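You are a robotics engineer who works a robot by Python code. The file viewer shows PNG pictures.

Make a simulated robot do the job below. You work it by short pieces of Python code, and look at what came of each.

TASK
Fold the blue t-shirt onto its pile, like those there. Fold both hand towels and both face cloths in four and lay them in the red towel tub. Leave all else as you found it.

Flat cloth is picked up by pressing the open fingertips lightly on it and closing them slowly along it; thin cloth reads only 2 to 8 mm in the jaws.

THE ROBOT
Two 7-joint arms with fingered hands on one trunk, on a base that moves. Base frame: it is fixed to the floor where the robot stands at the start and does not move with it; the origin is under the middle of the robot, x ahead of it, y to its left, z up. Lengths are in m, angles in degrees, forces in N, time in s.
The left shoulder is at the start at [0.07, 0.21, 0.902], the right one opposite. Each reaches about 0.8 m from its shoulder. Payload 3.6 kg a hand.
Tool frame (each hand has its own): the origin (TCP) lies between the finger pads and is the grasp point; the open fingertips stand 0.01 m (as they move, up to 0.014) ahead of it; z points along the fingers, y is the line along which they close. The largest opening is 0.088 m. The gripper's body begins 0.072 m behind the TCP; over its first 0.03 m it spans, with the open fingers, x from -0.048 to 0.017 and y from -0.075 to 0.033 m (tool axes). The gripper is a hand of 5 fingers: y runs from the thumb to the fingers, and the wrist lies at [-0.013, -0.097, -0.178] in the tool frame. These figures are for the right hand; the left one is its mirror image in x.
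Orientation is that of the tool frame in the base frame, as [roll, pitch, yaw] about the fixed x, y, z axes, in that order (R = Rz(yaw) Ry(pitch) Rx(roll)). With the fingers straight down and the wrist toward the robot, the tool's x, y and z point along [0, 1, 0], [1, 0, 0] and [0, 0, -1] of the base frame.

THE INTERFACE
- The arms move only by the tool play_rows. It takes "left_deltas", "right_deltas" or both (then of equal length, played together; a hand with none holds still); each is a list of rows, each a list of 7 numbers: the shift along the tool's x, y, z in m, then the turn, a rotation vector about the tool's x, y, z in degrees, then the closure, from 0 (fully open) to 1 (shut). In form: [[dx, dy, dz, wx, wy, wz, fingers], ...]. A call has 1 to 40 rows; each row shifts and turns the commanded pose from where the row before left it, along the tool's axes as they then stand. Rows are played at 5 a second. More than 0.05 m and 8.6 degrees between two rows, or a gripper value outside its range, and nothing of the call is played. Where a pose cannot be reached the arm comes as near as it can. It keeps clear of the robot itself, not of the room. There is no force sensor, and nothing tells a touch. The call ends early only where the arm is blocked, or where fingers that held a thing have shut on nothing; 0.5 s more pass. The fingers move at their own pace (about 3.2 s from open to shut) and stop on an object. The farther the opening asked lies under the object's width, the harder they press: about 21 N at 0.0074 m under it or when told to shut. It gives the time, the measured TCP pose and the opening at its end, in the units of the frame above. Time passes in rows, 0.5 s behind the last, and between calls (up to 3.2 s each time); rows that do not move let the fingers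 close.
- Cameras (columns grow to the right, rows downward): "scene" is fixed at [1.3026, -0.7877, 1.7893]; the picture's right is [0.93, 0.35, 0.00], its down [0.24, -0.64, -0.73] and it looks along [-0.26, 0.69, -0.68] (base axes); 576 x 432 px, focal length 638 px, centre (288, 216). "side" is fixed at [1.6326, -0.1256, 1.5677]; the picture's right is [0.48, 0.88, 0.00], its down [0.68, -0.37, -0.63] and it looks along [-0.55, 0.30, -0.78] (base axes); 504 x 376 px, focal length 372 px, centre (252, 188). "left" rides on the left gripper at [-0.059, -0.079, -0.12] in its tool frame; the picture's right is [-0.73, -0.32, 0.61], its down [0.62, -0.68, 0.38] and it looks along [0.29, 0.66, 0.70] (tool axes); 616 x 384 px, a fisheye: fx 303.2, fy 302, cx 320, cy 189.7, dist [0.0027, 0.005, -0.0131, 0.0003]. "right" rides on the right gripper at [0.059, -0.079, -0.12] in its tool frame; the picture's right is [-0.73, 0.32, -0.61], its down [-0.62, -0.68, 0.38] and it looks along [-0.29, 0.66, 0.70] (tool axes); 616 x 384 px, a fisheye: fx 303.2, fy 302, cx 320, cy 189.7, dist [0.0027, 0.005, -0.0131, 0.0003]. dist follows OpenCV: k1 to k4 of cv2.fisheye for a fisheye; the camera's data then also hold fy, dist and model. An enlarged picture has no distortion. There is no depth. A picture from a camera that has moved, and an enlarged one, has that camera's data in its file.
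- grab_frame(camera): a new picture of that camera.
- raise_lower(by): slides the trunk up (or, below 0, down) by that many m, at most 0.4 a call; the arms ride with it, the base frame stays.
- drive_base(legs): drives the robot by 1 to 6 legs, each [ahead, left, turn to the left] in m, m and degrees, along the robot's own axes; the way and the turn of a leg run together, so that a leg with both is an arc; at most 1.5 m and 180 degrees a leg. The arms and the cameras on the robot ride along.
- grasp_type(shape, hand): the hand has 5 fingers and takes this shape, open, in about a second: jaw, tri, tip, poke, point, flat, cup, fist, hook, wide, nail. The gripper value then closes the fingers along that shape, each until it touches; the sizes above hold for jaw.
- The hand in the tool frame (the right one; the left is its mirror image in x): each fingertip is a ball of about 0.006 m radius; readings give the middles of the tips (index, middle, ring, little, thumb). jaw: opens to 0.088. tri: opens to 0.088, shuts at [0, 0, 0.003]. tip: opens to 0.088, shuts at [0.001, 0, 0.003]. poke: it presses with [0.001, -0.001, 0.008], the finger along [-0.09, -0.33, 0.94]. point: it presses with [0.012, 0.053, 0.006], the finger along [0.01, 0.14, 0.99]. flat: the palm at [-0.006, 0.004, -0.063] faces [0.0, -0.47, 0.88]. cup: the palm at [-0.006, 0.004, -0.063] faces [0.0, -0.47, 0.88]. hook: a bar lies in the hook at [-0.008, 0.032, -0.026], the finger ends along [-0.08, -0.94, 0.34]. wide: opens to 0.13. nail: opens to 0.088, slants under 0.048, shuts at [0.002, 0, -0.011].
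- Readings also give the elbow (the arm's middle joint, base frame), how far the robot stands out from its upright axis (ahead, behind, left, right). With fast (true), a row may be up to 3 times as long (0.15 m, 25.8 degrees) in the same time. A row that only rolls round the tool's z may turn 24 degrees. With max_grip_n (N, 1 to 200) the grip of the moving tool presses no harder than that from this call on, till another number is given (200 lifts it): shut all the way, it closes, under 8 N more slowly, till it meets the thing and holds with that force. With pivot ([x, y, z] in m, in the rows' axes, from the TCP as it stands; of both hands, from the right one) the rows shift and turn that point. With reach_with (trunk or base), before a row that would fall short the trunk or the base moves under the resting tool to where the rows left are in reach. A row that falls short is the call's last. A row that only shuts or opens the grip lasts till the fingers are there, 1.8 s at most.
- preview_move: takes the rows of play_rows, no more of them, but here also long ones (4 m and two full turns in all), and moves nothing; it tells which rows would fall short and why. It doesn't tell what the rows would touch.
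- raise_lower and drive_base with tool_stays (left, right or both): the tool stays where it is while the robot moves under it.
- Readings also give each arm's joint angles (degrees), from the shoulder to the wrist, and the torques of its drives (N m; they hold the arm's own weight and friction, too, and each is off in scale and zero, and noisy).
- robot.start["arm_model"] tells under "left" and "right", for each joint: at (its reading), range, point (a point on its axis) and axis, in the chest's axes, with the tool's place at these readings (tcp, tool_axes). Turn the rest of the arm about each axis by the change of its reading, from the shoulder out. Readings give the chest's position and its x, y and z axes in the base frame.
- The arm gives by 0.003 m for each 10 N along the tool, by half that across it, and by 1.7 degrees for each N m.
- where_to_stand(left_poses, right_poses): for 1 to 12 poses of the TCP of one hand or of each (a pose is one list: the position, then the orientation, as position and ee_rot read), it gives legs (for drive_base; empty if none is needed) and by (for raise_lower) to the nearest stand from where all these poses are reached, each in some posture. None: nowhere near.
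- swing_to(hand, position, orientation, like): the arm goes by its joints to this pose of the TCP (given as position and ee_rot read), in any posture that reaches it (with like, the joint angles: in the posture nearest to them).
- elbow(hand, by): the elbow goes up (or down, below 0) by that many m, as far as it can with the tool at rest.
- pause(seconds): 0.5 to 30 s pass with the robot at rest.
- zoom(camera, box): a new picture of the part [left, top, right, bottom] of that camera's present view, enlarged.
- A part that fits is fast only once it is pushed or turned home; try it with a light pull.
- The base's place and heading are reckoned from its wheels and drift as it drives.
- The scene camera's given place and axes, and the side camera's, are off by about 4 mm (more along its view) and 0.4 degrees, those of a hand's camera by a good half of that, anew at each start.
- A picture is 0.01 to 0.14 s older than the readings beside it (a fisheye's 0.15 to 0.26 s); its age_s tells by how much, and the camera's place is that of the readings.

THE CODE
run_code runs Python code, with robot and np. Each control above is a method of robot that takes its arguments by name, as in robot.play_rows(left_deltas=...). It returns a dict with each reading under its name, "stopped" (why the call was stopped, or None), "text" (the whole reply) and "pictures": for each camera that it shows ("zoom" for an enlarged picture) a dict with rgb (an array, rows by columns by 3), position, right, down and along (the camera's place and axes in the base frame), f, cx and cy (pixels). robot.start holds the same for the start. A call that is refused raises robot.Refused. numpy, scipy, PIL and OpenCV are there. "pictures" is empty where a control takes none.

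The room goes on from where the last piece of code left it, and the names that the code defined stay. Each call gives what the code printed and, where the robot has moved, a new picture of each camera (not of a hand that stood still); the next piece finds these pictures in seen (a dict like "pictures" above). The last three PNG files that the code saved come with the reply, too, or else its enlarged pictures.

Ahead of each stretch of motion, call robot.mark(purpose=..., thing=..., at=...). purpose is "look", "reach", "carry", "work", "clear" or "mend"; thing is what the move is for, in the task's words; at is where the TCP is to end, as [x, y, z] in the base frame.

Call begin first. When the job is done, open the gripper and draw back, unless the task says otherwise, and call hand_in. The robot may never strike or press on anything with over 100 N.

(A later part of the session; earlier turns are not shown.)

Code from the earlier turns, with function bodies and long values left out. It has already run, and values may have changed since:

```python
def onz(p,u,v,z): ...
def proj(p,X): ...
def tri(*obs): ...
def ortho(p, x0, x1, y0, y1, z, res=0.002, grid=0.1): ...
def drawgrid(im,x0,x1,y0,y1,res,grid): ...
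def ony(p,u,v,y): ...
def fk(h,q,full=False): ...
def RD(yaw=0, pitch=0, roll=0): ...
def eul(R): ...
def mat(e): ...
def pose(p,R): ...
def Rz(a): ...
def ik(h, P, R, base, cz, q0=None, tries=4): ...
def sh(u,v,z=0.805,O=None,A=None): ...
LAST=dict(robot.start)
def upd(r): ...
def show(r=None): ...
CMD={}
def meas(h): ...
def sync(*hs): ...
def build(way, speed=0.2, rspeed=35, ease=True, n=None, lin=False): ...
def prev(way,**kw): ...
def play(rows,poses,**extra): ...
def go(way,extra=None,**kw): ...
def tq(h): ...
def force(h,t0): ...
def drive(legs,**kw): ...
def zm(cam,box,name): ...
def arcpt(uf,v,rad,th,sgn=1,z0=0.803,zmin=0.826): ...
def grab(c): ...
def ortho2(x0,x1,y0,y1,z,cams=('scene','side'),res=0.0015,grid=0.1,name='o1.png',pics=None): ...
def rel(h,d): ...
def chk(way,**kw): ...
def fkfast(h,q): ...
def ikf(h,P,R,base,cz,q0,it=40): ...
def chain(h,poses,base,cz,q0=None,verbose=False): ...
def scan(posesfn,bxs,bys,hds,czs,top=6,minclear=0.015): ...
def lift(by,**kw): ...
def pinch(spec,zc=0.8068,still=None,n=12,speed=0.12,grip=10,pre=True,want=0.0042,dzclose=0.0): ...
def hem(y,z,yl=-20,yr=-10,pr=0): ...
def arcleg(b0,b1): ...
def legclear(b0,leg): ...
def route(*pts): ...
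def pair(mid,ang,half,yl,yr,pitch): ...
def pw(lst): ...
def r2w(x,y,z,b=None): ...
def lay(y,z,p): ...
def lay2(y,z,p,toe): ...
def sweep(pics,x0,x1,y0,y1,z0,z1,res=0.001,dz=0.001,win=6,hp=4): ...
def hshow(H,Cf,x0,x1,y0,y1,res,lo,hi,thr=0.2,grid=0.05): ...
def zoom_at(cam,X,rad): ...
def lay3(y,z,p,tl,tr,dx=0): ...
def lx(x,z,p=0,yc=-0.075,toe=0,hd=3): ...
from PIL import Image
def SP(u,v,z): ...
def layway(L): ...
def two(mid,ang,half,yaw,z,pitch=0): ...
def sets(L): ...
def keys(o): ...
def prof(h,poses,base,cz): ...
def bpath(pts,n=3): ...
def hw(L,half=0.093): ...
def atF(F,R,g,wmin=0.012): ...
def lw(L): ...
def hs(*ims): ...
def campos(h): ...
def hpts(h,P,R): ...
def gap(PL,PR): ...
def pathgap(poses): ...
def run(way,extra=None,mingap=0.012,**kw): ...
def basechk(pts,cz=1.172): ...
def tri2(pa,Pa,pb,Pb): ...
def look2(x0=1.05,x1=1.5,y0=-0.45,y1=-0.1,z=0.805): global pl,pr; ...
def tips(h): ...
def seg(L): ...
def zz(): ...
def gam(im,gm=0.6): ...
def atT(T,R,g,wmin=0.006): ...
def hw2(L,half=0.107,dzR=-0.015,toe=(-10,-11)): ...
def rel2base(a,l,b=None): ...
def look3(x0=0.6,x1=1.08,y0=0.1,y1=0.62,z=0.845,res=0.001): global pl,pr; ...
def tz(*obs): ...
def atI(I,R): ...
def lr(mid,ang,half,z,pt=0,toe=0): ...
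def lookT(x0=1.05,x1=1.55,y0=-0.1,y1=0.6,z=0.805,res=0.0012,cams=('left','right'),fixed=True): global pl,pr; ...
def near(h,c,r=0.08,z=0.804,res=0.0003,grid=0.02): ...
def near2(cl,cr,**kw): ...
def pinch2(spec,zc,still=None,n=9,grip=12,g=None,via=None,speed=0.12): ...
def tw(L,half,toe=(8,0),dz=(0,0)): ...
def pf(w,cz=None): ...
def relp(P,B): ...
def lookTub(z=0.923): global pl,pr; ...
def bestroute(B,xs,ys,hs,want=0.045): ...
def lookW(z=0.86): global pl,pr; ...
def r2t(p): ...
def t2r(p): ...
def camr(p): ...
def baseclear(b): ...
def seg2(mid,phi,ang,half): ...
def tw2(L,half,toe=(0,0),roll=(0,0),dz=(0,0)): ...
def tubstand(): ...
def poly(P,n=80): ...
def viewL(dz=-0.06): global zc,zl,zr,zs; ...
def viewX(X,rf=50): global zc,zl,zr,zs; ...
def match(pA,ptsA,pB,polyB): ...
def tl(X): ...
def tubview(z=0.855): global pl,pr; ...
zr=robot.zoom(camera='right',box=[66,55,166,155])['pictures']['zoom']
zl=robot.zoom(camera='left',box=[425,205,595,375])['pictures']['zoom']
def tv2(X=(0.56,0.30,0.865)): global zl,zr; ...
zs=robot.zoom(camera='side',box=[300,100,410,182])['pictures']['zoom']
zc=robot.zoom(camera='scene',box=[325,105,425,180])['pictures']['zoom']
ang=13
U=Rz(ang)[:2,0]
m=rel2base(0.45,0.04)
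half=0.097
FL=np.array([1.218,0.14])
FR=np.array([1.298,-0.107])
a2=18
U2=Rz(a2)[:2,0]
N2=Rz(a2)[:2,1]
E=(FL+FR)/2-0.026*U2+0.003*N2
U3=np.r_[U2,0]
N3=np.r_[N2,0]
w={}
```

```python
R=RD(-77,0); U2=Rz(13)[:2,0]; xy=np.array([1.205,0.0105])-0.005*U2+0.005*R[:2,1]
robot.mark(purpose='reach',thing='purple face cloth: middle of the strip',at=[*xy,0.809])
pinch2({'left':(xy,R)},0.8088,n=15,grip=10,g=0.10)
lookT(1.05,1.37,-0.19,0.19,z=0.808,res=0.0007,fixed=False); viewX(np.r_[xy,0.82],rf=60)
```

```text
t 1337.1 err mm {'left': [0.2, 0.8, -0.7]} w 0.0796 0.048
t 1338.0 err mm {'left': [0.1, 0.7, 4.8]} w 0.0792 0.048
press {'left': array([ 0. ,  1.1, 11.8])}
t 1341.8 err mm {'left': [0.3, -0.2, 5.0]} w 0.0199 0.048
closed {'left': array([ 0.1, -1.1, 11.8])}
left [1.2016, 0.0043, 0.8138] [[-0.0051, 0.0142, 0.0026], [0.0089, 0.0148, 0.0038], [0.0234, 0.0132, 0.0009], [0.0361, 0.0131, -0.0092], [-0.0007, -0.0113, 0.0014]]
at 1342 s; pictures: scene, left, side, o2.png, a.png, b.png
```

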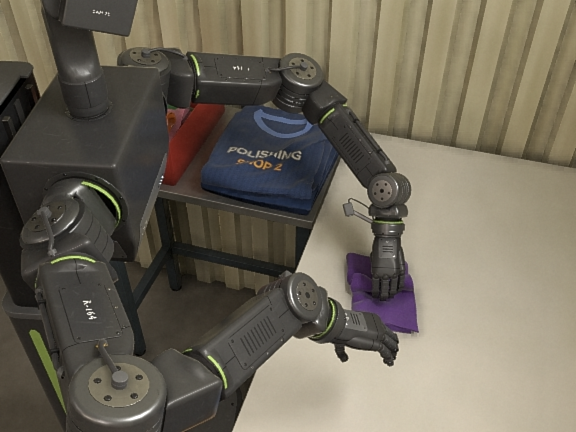

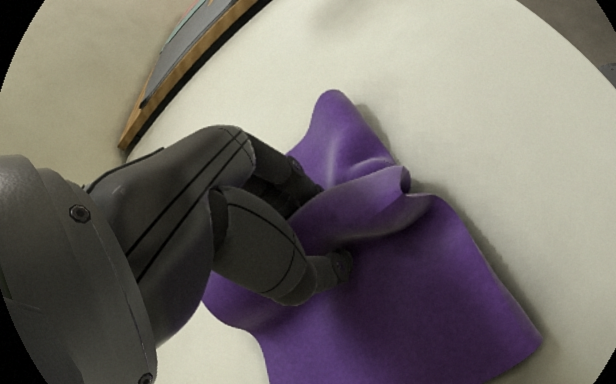

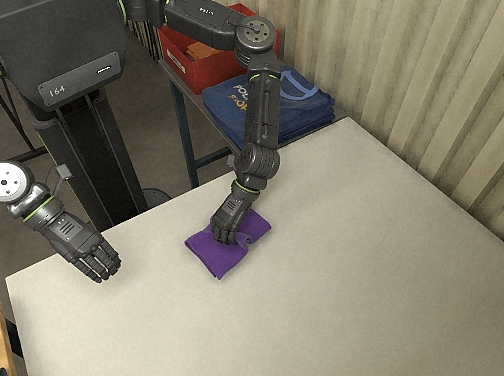

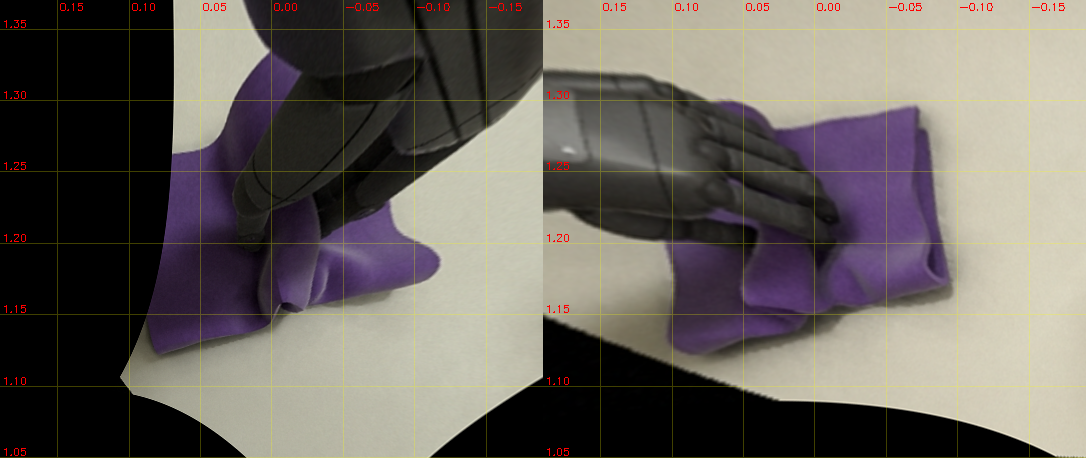

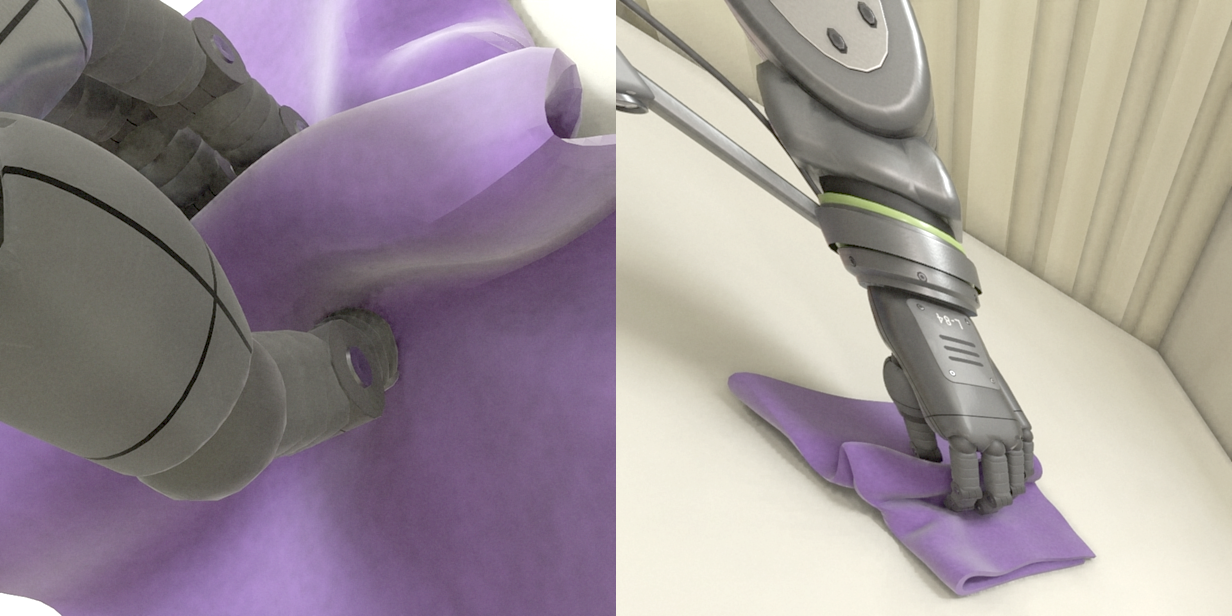

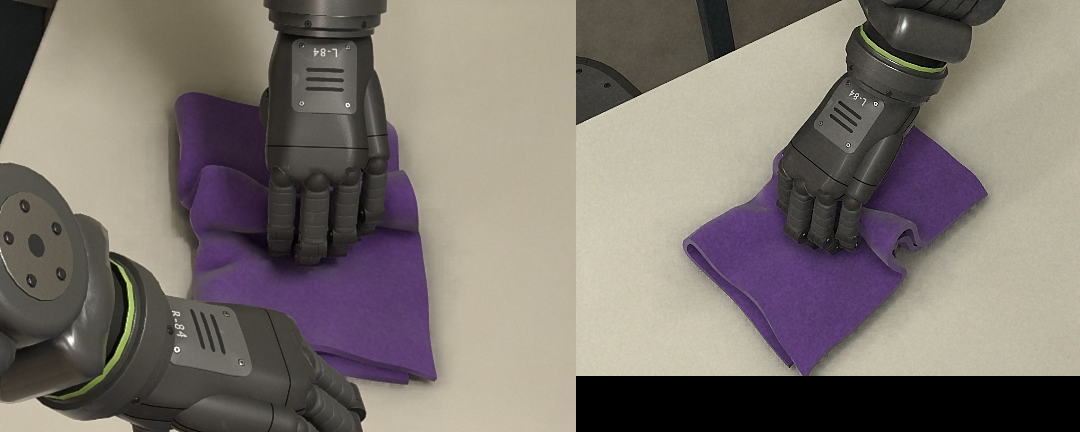

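```python
p0=CMD['left'][0]
w={'left':[(p0+[0,0,0.05],None,None),(p0+[-0.005,0.003,0.15],RD(-60,0),None)]}
robot.mark(purpose='carry',thing='purple face cloth',at=w['left'][-1][0].tolist())
run(w,speed=0.09); viewX(meas('left')[0]+[0,0,-0.04],rf=65)
```

```text
t 1344.5 err mm {'left': [-0.3, 0.7, -0.6]} w 0.0117 0.048
at 1346 s; pictures: scene, left, side, a.png, b.png
```

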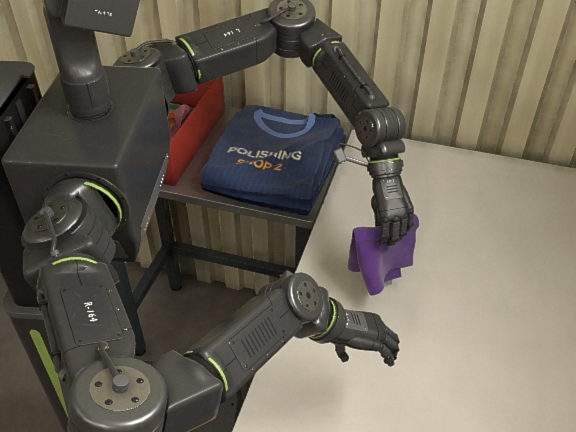

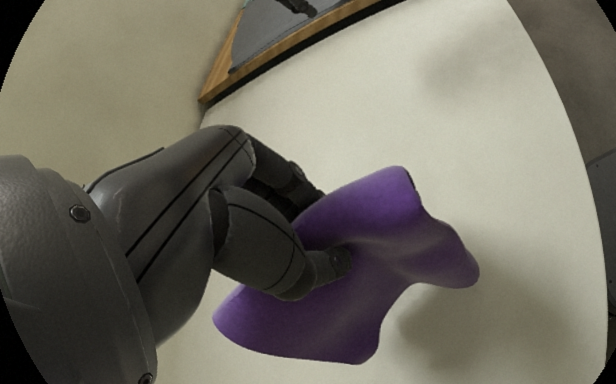

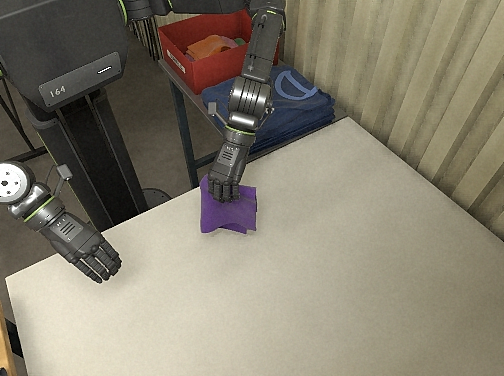

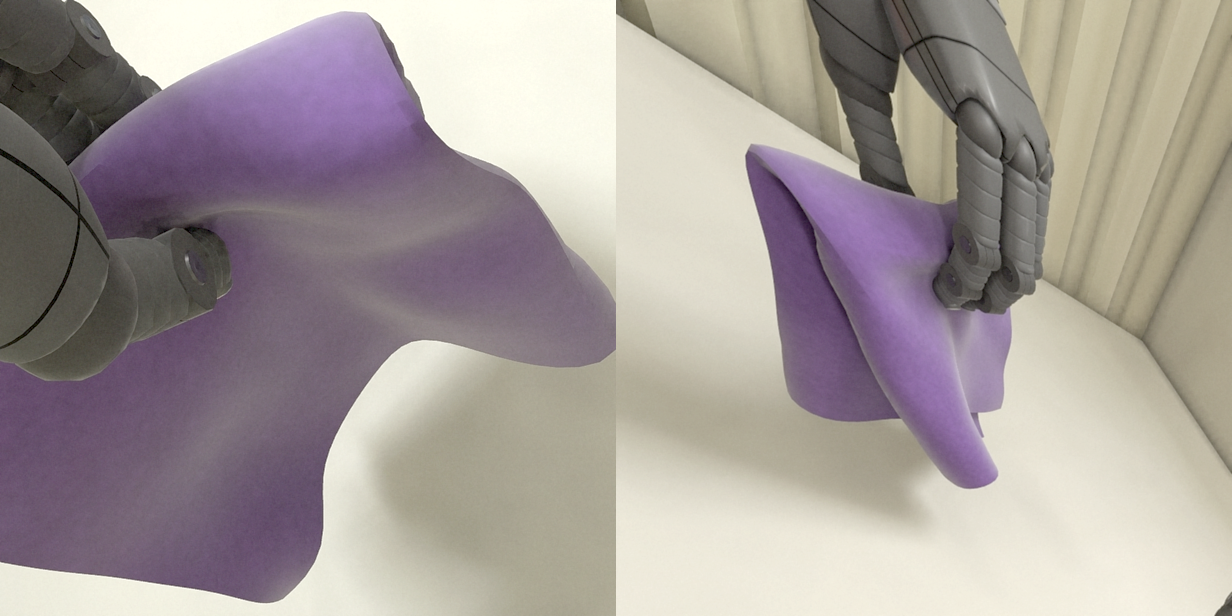

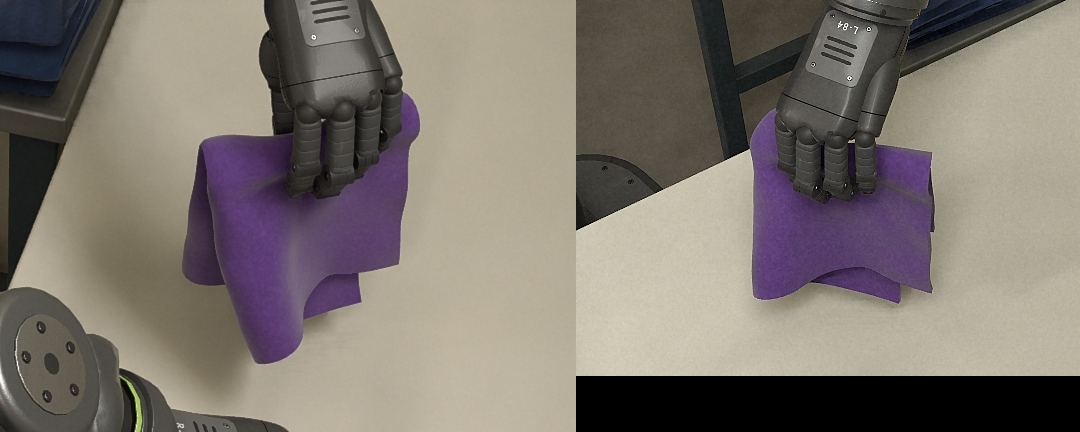

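```python
P=meas('left')[0]; Rm=meas('left')[1]; pl=grab('left')
for n,o in dict(fout=((zr,385,408),(camr(zc),402,263)),fout2=((zr,385,408),(camr(zs),362,287)),fin=((zr,366,437),(camr(zc),364,301)),fin2=((zr,366,437),(camr(zs),330,297)),ftube=((zr,365,485),(camr(zc),272,360)),ttube=((pl,478,280),(zr,182,405)),closed=((zl,370,20),(zr,135,150)),tcorner=((zl,275,602),(camr(zs),364,226))).items():
    X,e=tri(*o); print(n,np.round(X,3),tl(X),e)
print(robot.grab_frame(camera='side').get('left_width'))
```

```text
fout [1.261 0.05  0.857] [ 0.078 -0.004  0.101] [0.0005, 0.0005]
fout2 [1.265 0.052 0.853] [ 0.082 -0.004  0.105] [0.0029, 0.0029]
fin [1.244 0.037 0.832] [ 0.056 -0.001  0.126] [0.0005, 0.0005]
fin2 [1.246 0.037 0.829] [ 0.058 -0.001  0.129] [0.0031, 0.0031]
ftube [ 1.201 -0.055  0.868] [-0.027  0.057  0.091] [0.0, 0.0]
ttube [1.139 0.016 0.852] [-0.045 -0.035  0.106] [0.0008, 0.0008]
closed [ 1.143 -0.013  0.978] [-0.057 -0.008 -0.02 ] [0.0039, 0.0039]
tcorner [1.228 0.08  0.859] [ 0.064 -0.047  0.098] [0.0018, 0.0018]
None
at 1346 s; pictures: none, as the robot has not moved
```

```python
b=LAST['robot x, y, heading']
w={'left':[(np.r_[rel2base(0.56,0.10),1.03],RD(-25,0),None),(np.r_[rel2base(0.60,0.13),1.08],RD(b[2],0),None)],
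   'right':[(np.r_[rel2base(0.47,-0.18),1.03],RD(b[2]+12,12),None),(np.r_[rel2base(0.46,-0.16),1.08],RD(b[2]+10,14),None)]}
pf(w); B=tubstand(); legs=route(B)
robot.mark(purpose='carry',thing='purple face cloth to the red tub',at=[*rel2base(0.60,0.13,B),1.08])
run(w,speed=0.17); drive(legs); lookTub(0.93); viewL(-0.06); show()
```

```text
{'left': [32, 22], 'right': [7, 5]}
leg [-0.112 -0.092 80.4  ] clear 0.071
t 1349.1 err mm {'left': [-0.5, 0.8, -0.7], 'right': [1.2, -1.0, 0.0]} w 0.0105 0.048
drive -> [0.697, -0.2833, 93.4] t 1353.0 stopped None w 0.0101 0.048
left [0.5325, 0.3054, 1.0794] [179.9, 0.1, -176.7] w 0.0101 q [125.4, 30.9, -124.5, 96.1, 83.9, -54.7, 67.3] elb [0.33, -0.005, 1.322]
right [0.8314, 0.1835, 1.0803] [165.9, 0.2, -166.5] w 0.048 q [121.4, 62.9, -111.0, 140.1, -125.5, 66.4, -102.4] elb [1.152, -0.041, 1.253]
base [0.697, -0.2833, 93.4] chest [0.6965, -0.2826, 1.176] t 1353.0 stopped None
at 1354 s; pictures: scene, right, left, side, a.png, b.png, c.png
```

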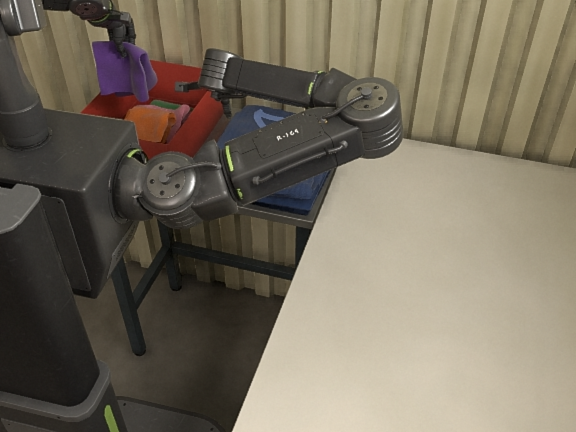

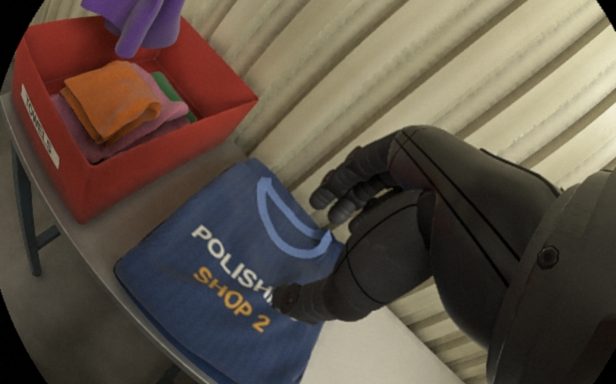

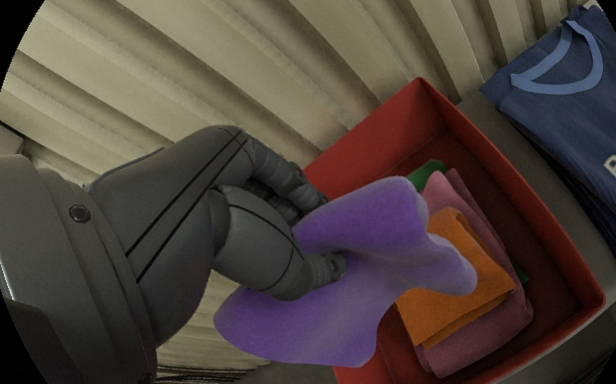

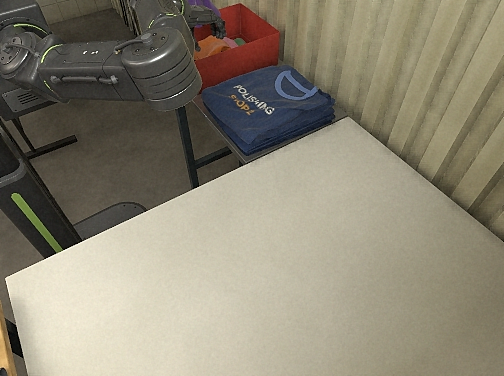

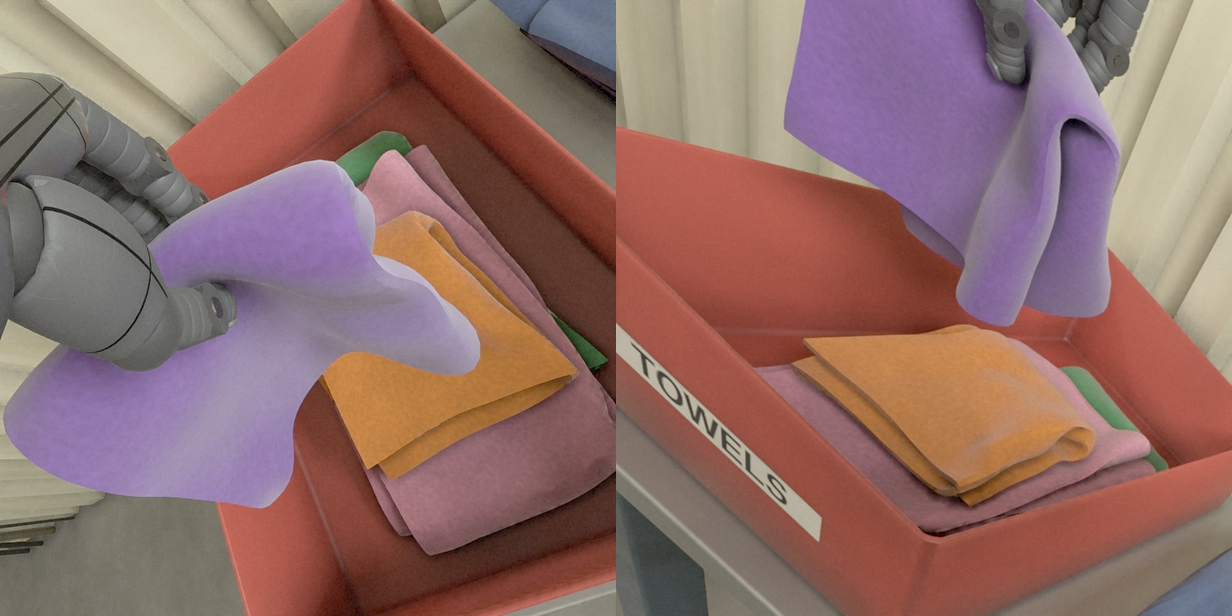

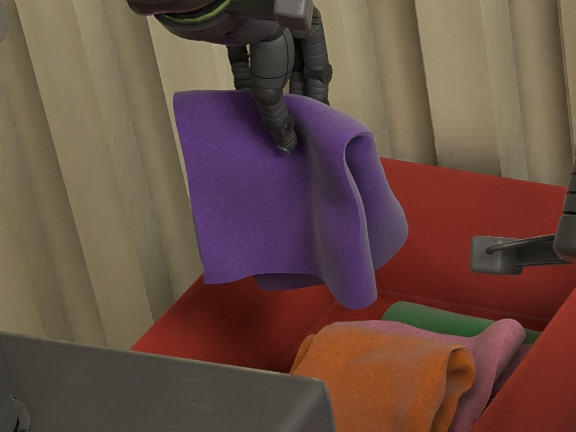

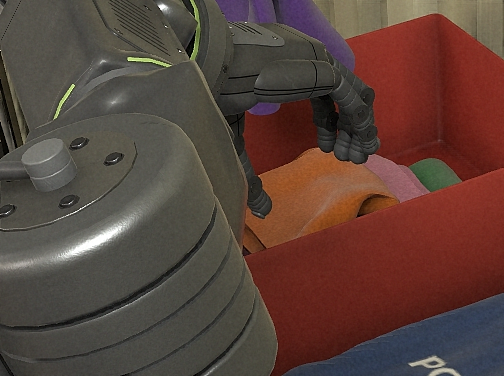

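```python
P=meas('left')[0]; Rm=meas('left')[1]
for n,a,c in [('oNL',(365,469),(187,339)),('oNR',(576,374),(346,482)),('oClosed',(420,215),(462,430)),('pinkTube',(390,152),(530,440)),('rimFR',(362,0),(616,455))]:
    print(n,tz((zl,*a),(zr,*c)))
for n,o in dict(tcorner=((zl,268,506),(zr,169,128)),ttube=((zl,470,365),(zr,370,320)),inner=((zr,290,225),(camr(zc),262,285)),ftube=((zr,485,310),(camr(zc),407,235)),spineL=((zl,8,415),(camr(zc),178,95))).items():
    X,e=tri(*o); print(n,np.round(X,3),tl(X),e)
pl=grab('left'); pr=grab('right')
Image.fromarray(np.hstack([ortho(p,0.38,0.70,0.17,0.55,0.93,res=0.0007,grid=0.05) for p in (pl,pr)])).save('c.png')
b=LAST['robot x, y, heading']
print(prof('left',[(np.array(p),RD(91,pt)) for p,pt in [((0.55,0.45,1.03),10),((0.55,0.46,0.98),12),((0.55,0.40,0.955),12),((0.55,0.33,0.925),12),((0.55,0.295,0.905),12),((0.55,0.27,0.90),0)]],b,1.176))
```

```text
oNL (array([0.4766, 0.2638, 0.8675]), [0.0013, 0.0013])
oNR (array([0.604 , 0.2632, 0.8808]), [0.0001, 0.0001])
oClosed (array([0.5874, 0.3675, 0.8895]), [0.0064, 0.0064])
pinkTube (array([0.5996, 0.4288, 0.8792]), [0.0019, 0.0019])
rimFR (array([0.6464, 0.5266, 0.8963]), [0.021, 0.021])
tcorner [0.475 0.254 0.99 ] [ 0.061 -0.049  0.089] [0.0009, 0.0009]
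ttube [0.576 0.271 0.981] [-0.041 -0.037  0.098] [0.0024, 0.0024]
inner [0.524 0.269 0.989] [ 0.01  -0.036  0.091] [0.0003, 0.0003]
ftube [0.632 0.273 1.041] [-0.098 -0.038  0.039] [0.0001, 0.0001]
spineL [0.483 0.282 1.113] [ 0.05  -0.021 -0.034] [0.004, 0.004]
[33, 34, 32, 26, 22, 24]
at 1354 s; pictures: c.png
```

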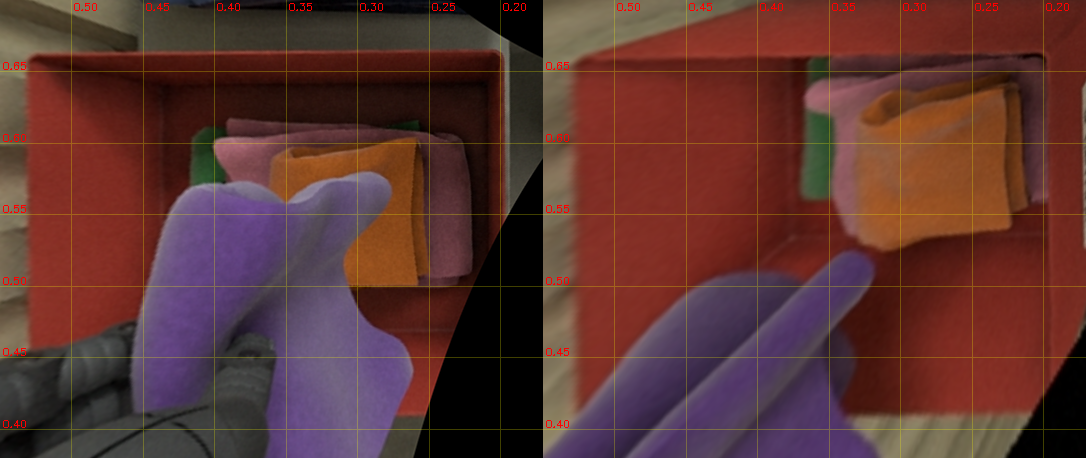

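```python
w={'left':[(np.array(p),RD(91,pt),None) for p,pt in [((0.547,0.425,1.06),0),((0.549,0.458,1.0),0),((0.549,0.445,0.962),6),((0.549,0.39,0.945),12),((0.549,0.335,0.926),14),((0.549,0.297,0.909),14)]]}
pf(w)
robot.mark(purpose='carry',thing='purple face cloth into the red tub',at=[0.549,0.297,0.909])
run(w,speed=0.12); viewL(0.0)
pl=grab('left'); pr=grab('right')
Image.fromarray(np.hstack([ortho(p,0.40,0.70,0.17,0.50,0.89,res=0.0006,grid=0.05) for p in (pl,pr)])).save('c.png')
```

```text
{'left': [25, 12, 32, 32, 26, 22]}
t 1358.0 err mm {'left': [0.1, -0.1, 0.0]} w 0.0101 0.048
at 1358 s; pictures: scene, left, side, a.png, b.png, c.png
```

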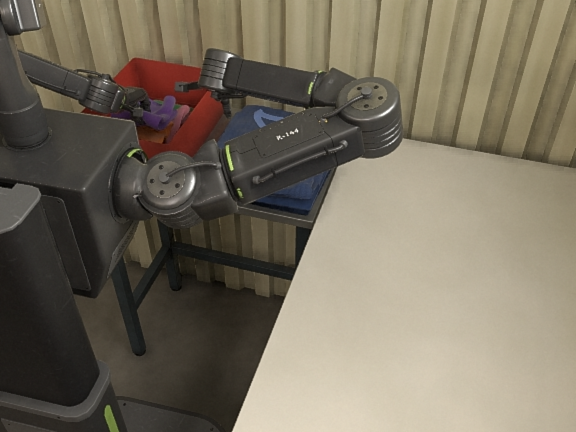

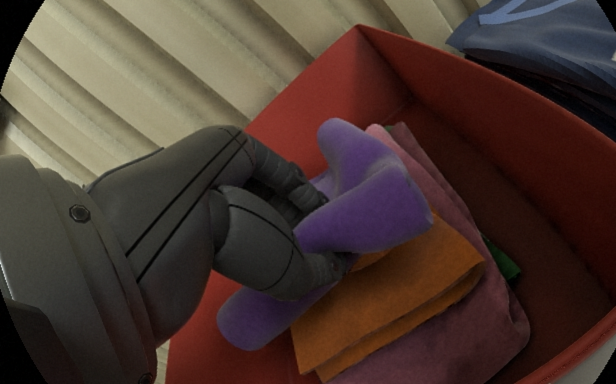

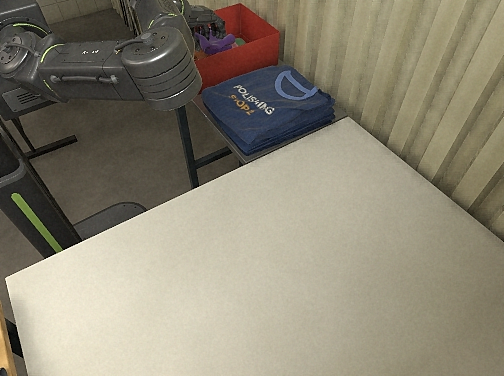

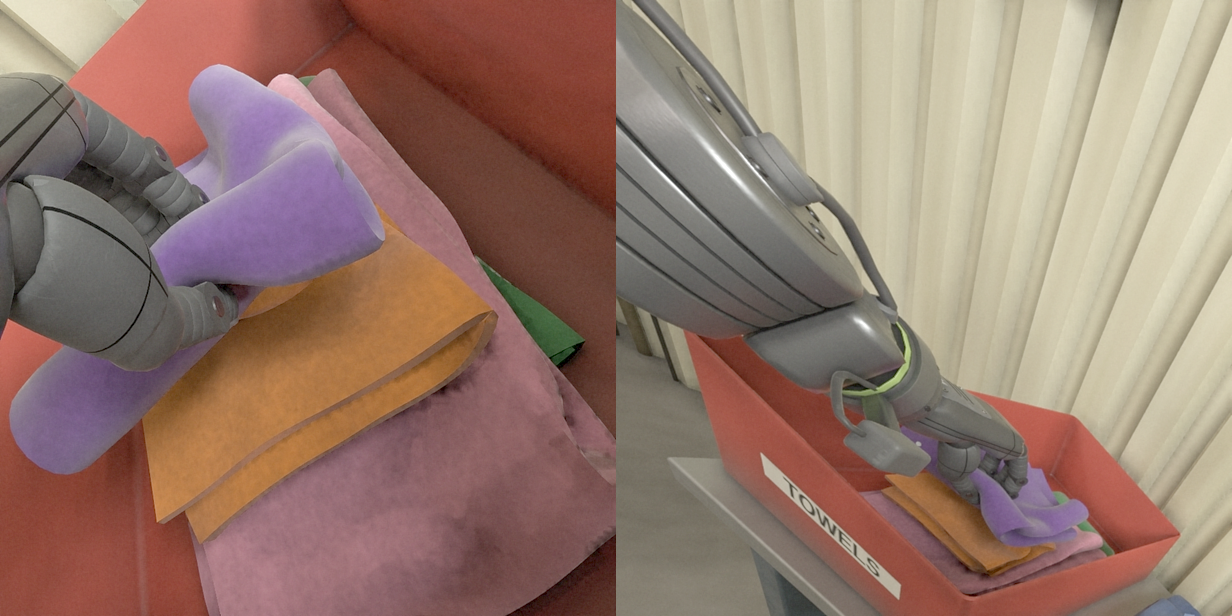

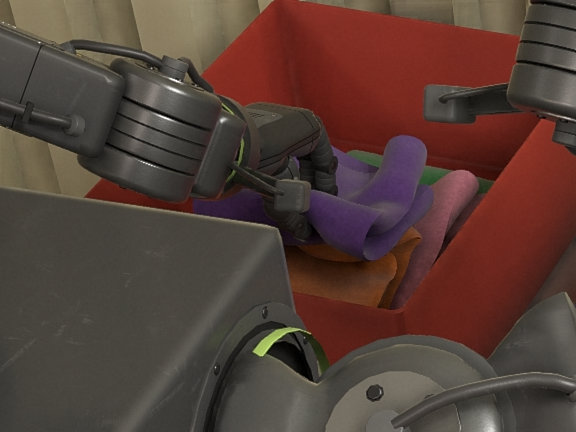

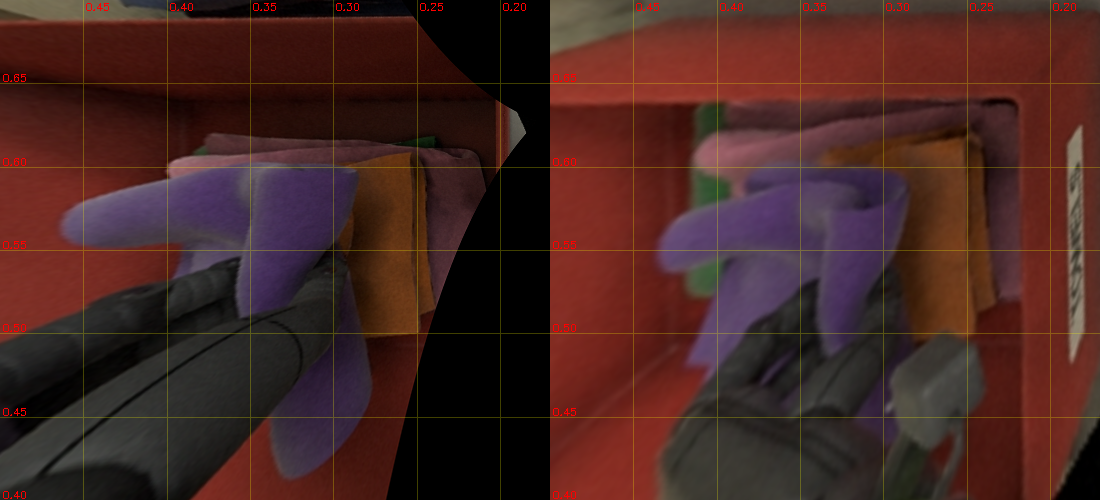

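```python
zr=robot.zoom(camera='right',box=[100,80,190,170])['pictures']['zoom']; Image.fromarray(gam(zr['rgb'])).save('a.png')
zc=robot.zoom(camera='scene',box=[125,85,205,145])['pictures']['zoom']; Image.fromarray(gam(zc['rgb'])).save('b.png')
zs=robot.zoom(camera='side',box=[190,20,260,72])['pictures']['zoom']; Image.fromarray(gam(zs['rgb'])).save('c.png')
print(tips('left'))
```

```text
[[0.5537 0.307  0.908 ]
 [0.5394 0.3085 0.909 ]
 [0.5265 0.3044 0.9102]
 [0.513  0.3012 0.92  ]
 [0.5461 0.2871 0.9045]]
at 1358 s; pictures: a.png, b.png, c.png
```

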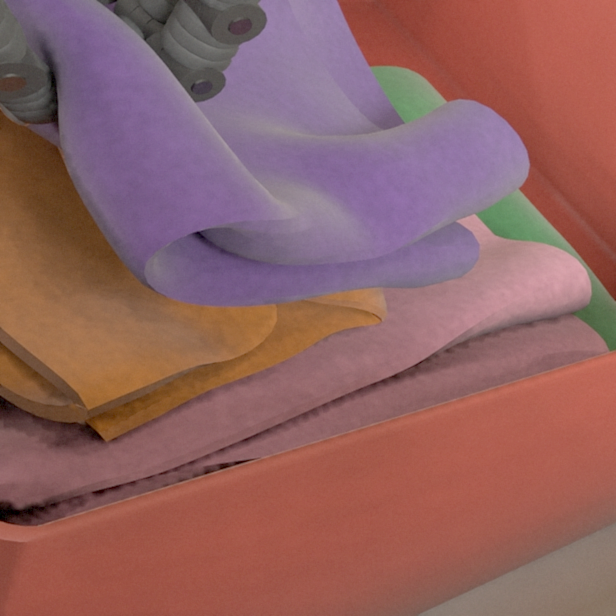

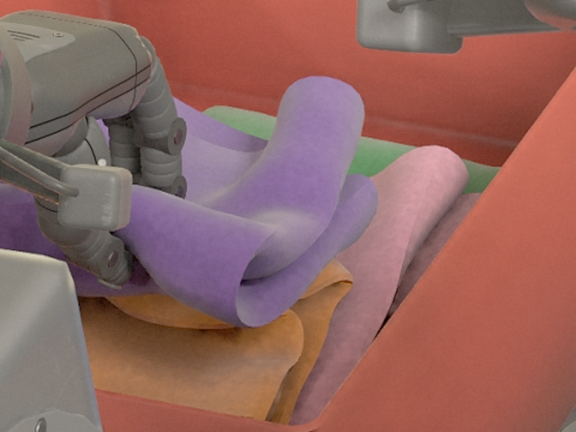

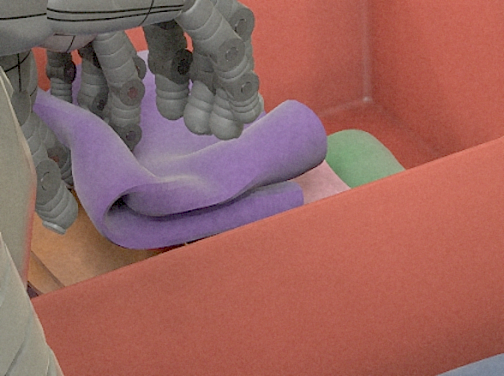

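```python
b=LAST['robot x, y, heading']
for pt in (35,45,55):
    print(pt,prof('left',[(np.array(p),RD(91,q)) for p,q in [((0.549,0.35,0.925),18),((0.549,0.38,0.96),28),((0.549,0.36,1.02),pt),((0.549,0.34,0.97),pt),((0.549,0.315,0.94),pt-12)]],b,1.176))
w={'left':[(np.array(p),RD(91,pt),None) for p,pt in [((0.549,0.345,0.922),16),((0.549,0.385,0.955),24),((0.549,0.38,1.03),42)]]}
robot.mark(purpose='mend',thing='purple face cloth: lift it off the rolled orange one',at=[0.549,0.38,1.03])
run(w,speed=0.09); viewL(-0.08)
zr=robot.zoom(camera='right',box=[55,20,215,180])['pictures']['zoom']; Image.fromarray(gam(zr['rgb'])).save('c.png')
```

```text
35 [27, 27, 20, 18, 19]
45 [27, 27, 18, 19, 16]
55 [27, 27, 19, 25, 24]
t 1360.9 err mm {'left': [-0.3, 0.1, 0.3]} w 0.0097 0.048
at 1361 s; pictures: scene, left, side, a.png, b.png, c.png
```

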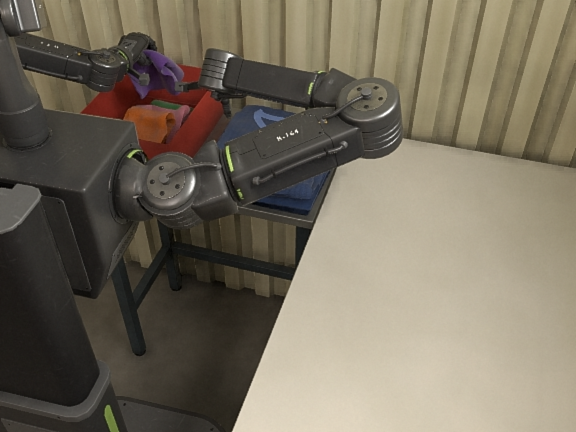

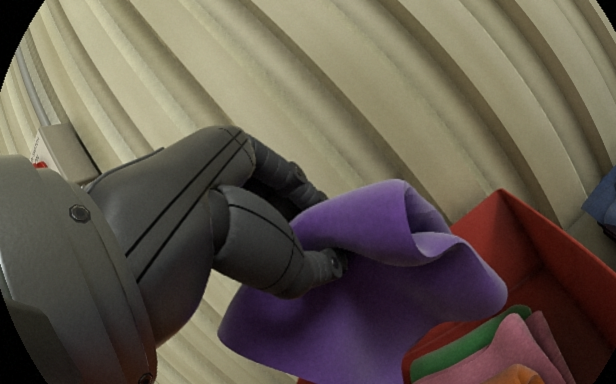

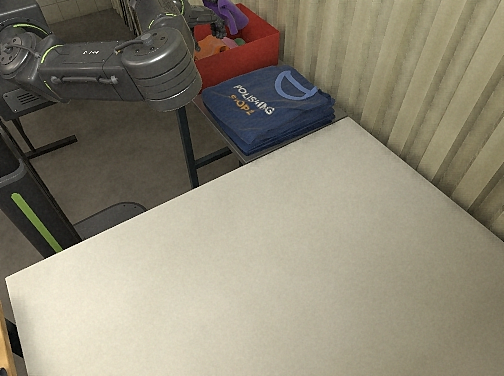

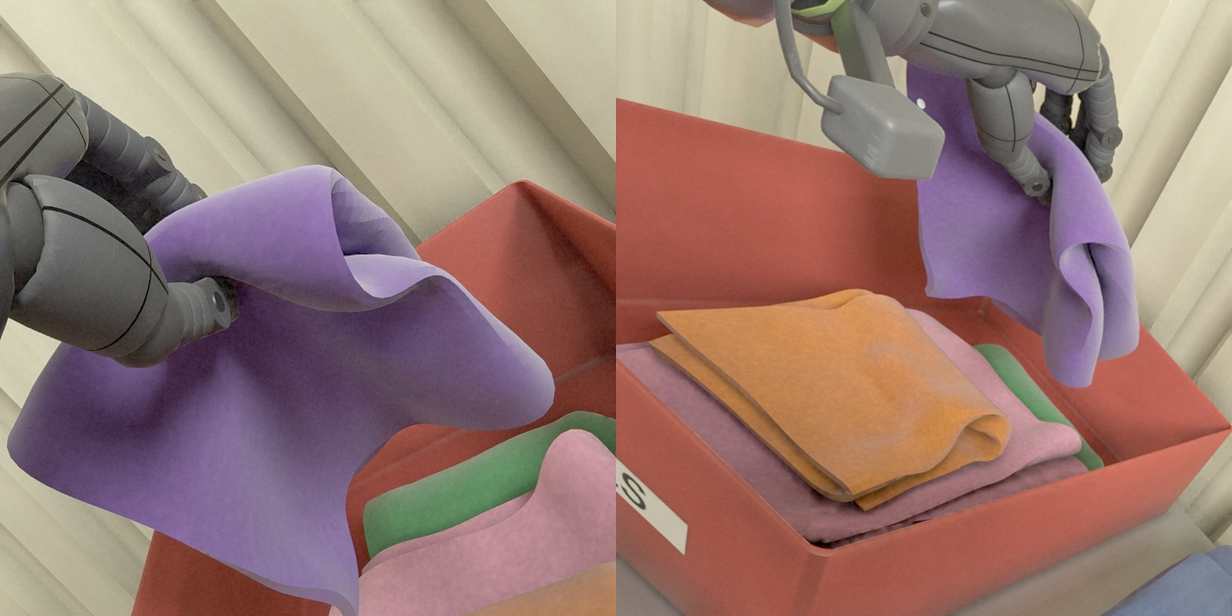

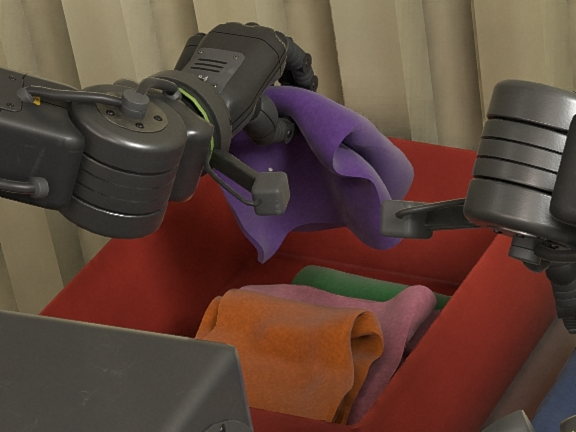

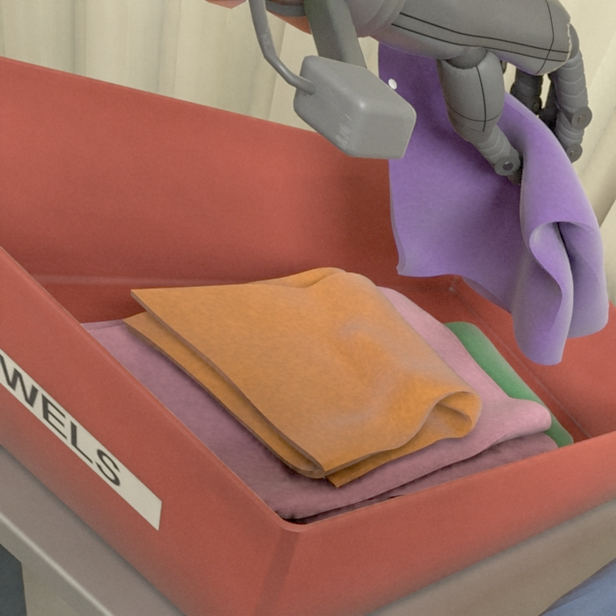

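```python
P=meas('left')[0]; print(P)
for n,o in dict(tcorner=((zr,399,273),(camr(zc),266,261)),ttube=((zl,548,405),(zr,545,360)),ttube2=((zr,545,362),(camr(zc),385,248)),ftube=((zr,590,335),(camr(zc),412,185)),oclosed=((zr,478,405),(camr(zc),378,325)),oNR=((zr,322,472),(camr(zc),345,418))).items():
    X,e=tri(*o); print(n,np.round(X,3),np.round(X-P,3),e)
pr=grab('right'); Image.fromarray(ortho(pr,0.40,0.70,0.17,0.50,0.875,res=0.0006,grid=0.05)).save('c.png')
```

```text
[0.5487 0.3801 1.0303]
tcorner [0.575 0.295 0.975] [ 0.027 -0.085 -0.055] [0.0021, 0.0021]
ttube [0.602 0.384 0.938] [ 0.054  0.004 -0.092] [0.0029, 0.0029]
ttube2 [0.665 0.287 1.008] [ 0.116 -0.093 -0.023] [0.0047, 0.0047]
ftube [0.747 0.166 1.123] [ 0.198 -0.214  0.093] [0.0071, 0.0071]
oclosed [0.622 0.333 0.914] [ 0.073 -0.048 -0.116] [0.0097, 0.0097]
oNR [0.638 0.237 0.906] [ 0.09  -0.143 -0.124] [0.0101, 0.0101]
at 1361 s; pictures: c.png
```

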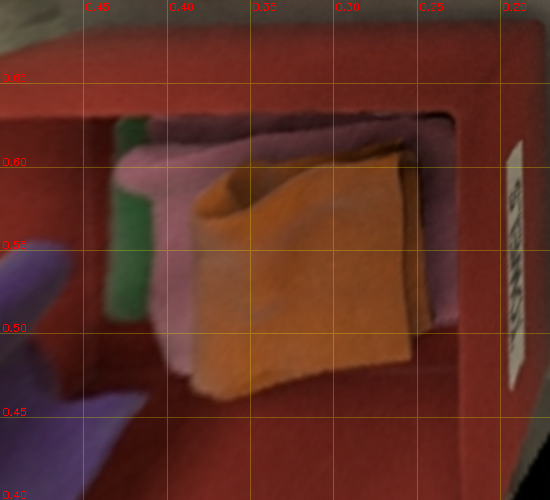

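```python
for n,o in dict(tcorner=((zl,355,618),(zr,399,273)),ftube=((zr,590,335),(zl,415,255)),closed=((zl,330,170),(zr,560,222))).items():
    X,e=tri(*o); print(n,np.round(X,3),np.round(X-P,3),e)
zs=robot.zoom(camera='side',box=[180,0,270,68])['pictures']['zoom']; Image.fromarray(gam(zs['rgb'])).save('c.png')
```

```text
tcorner [0.519 0.354 0.927] [-0.029 -0.026 -0.103] [0.0012, 0.0012]
ftube [0.6   0.423 0.968] [ 0.051  0.043 -0.063] [0.0095, 0.0095]
closed [0.603 0.34  1.042] [ 0.054 -0.04   0.012] [0.0022, 0.0022]
at 1361 s; pictures: c.png
```

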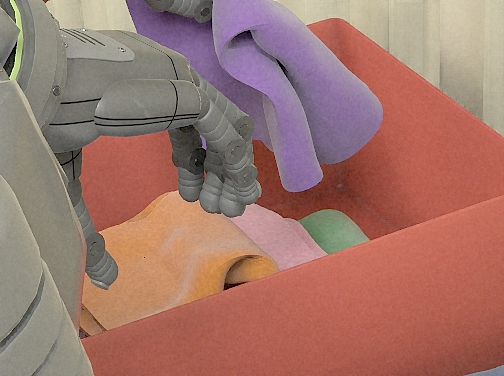

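```python
w={'left':[(np.array(p),RD(91,pt),None) for p,pt in [((0.549,0.388,1.003),52),((0.549,0.378,0.984),52),((0.549,0.342,0.970),46),((0.549,0.303,0.943),32),((0.549,0.275,0.914),16)]]}
pf(w)
robot.mark(purpose='carry',thing='purple face cloth onto the stack in the red tub',at=[0.549,0.275,0.914])
run(w,speed=0.08,rspeed=28)
def tv3():
    global zl,zr,zc,zs
    zl=robot.zoom(camera='left',box=[200,80,520,384])['pictures']['zoom']
    zr=robot.zoom(camera='right',box=[70,60,190,180])['pictures']['zoom']; Image.fromarray(np.hstack([gam(zl['rgb']),gam(zr['rgb'])])).save('a.png')
    zc=robot.zoom(camera='scene',box=[115,80,205,148])['pictures']['zoom']; Image.fromarray(gam(zc['rgb'])).save('b.png')
    zs=robot.zoom(camera='side',box=[185,15,260,72])['pictures']['zoom']; Image.fromarray(gam(zs['rgb'])).save('c.png')
tv3()
```

```text
{'left': [23, 25, 22, 15, 12]}
t 1364.5 err mm {'left': [-0.1, 0.7, 0.3]} w 0.0078 0.048
at 1366 s; pictures: scene, left, side, a.png, b.png, c.png
```

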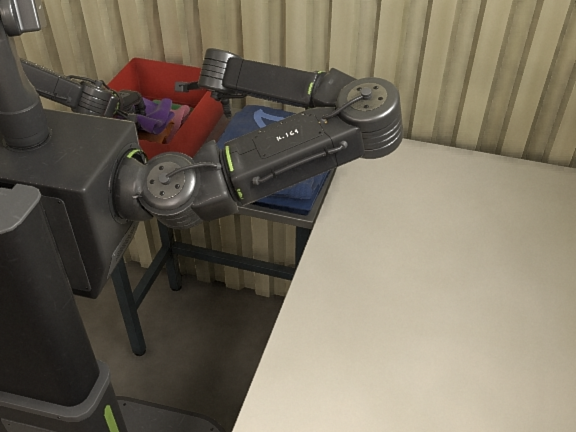

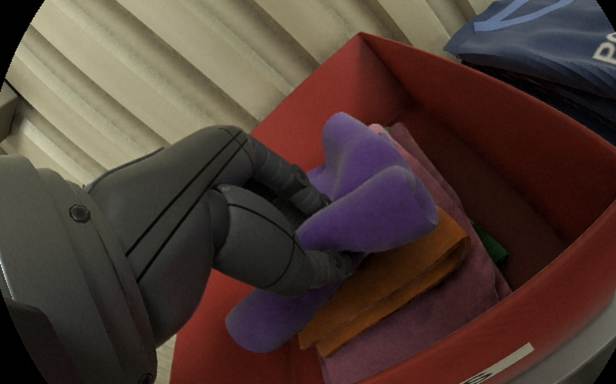

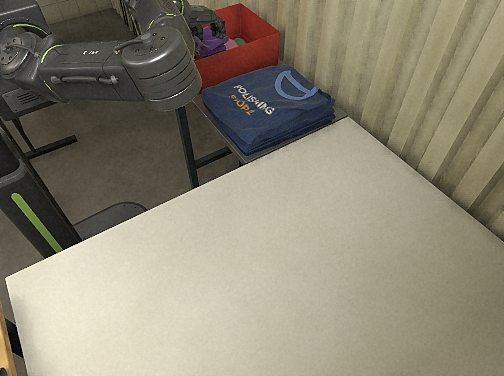

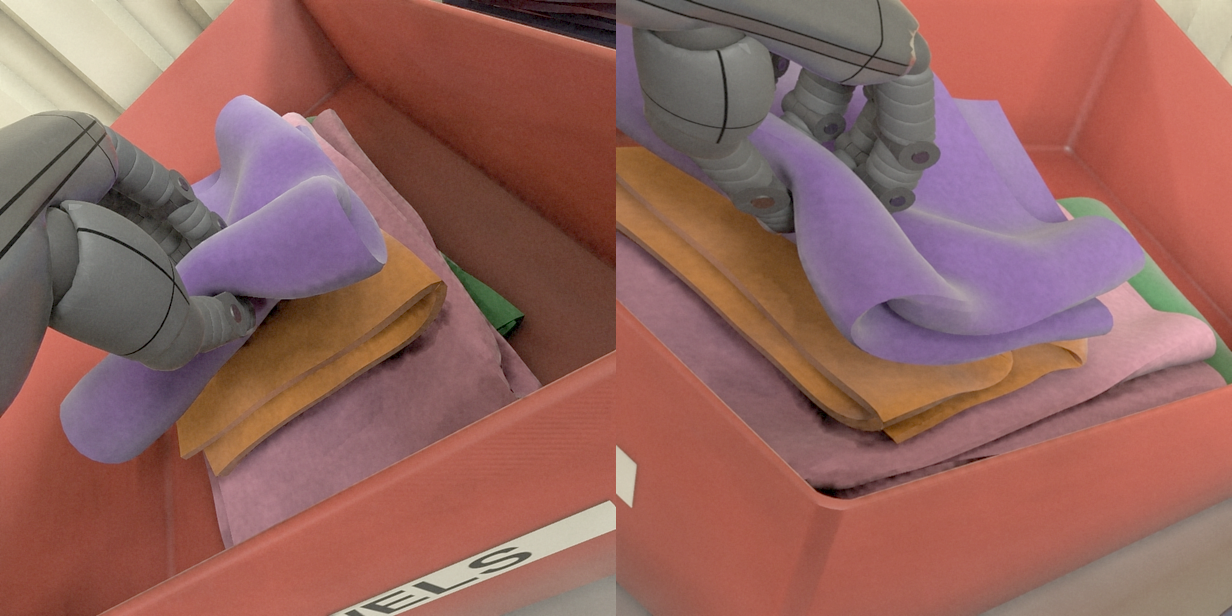

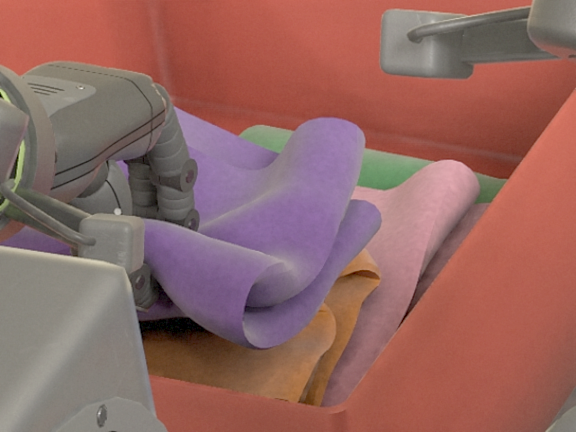

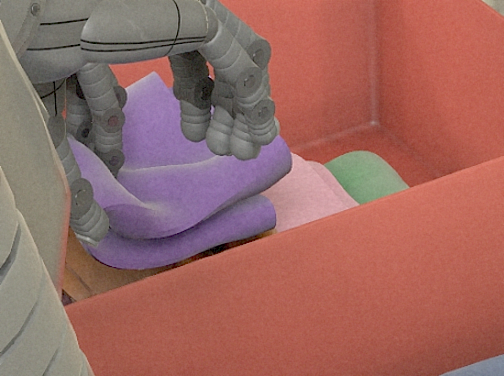

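```python
print('now',onz(zr,470,362,0.862),onz(zr,468,345,0.87), 'NR',onz(zr,280,440,0.857))
zr0=robot.zoom(camera='right',box=[55,20,215,180])['pictures']['zoom']
print('free',onz(zr0,472,432,0.862),onz(zr0,478,405,0.875),'NR',onz(zr0,335,485,0.857))
Image.fromarray(gam(zr0['rgb'])).save('c.png')
pl=grab('left'); pr=grab('right')
Image.fromarray(np.hstack([ortho(p,0.40,0.70,0.17,0.50,0.895,res=0.0006,grid=0.05) for p in (pl,pr)])).save('b.png')
```

```text
now [0.5928 0.3633 0.862 ] [0.5892 0.3621 0.87  ] NR [0.6055 0.2709 0.857 ]
free [0.5938 0.3692 0.862 ] [0.5823 0.3786 0.875 ] NR [0.6054 0.2704 0.857 ]
at 1366 s; pictures: c.png, b.png
```

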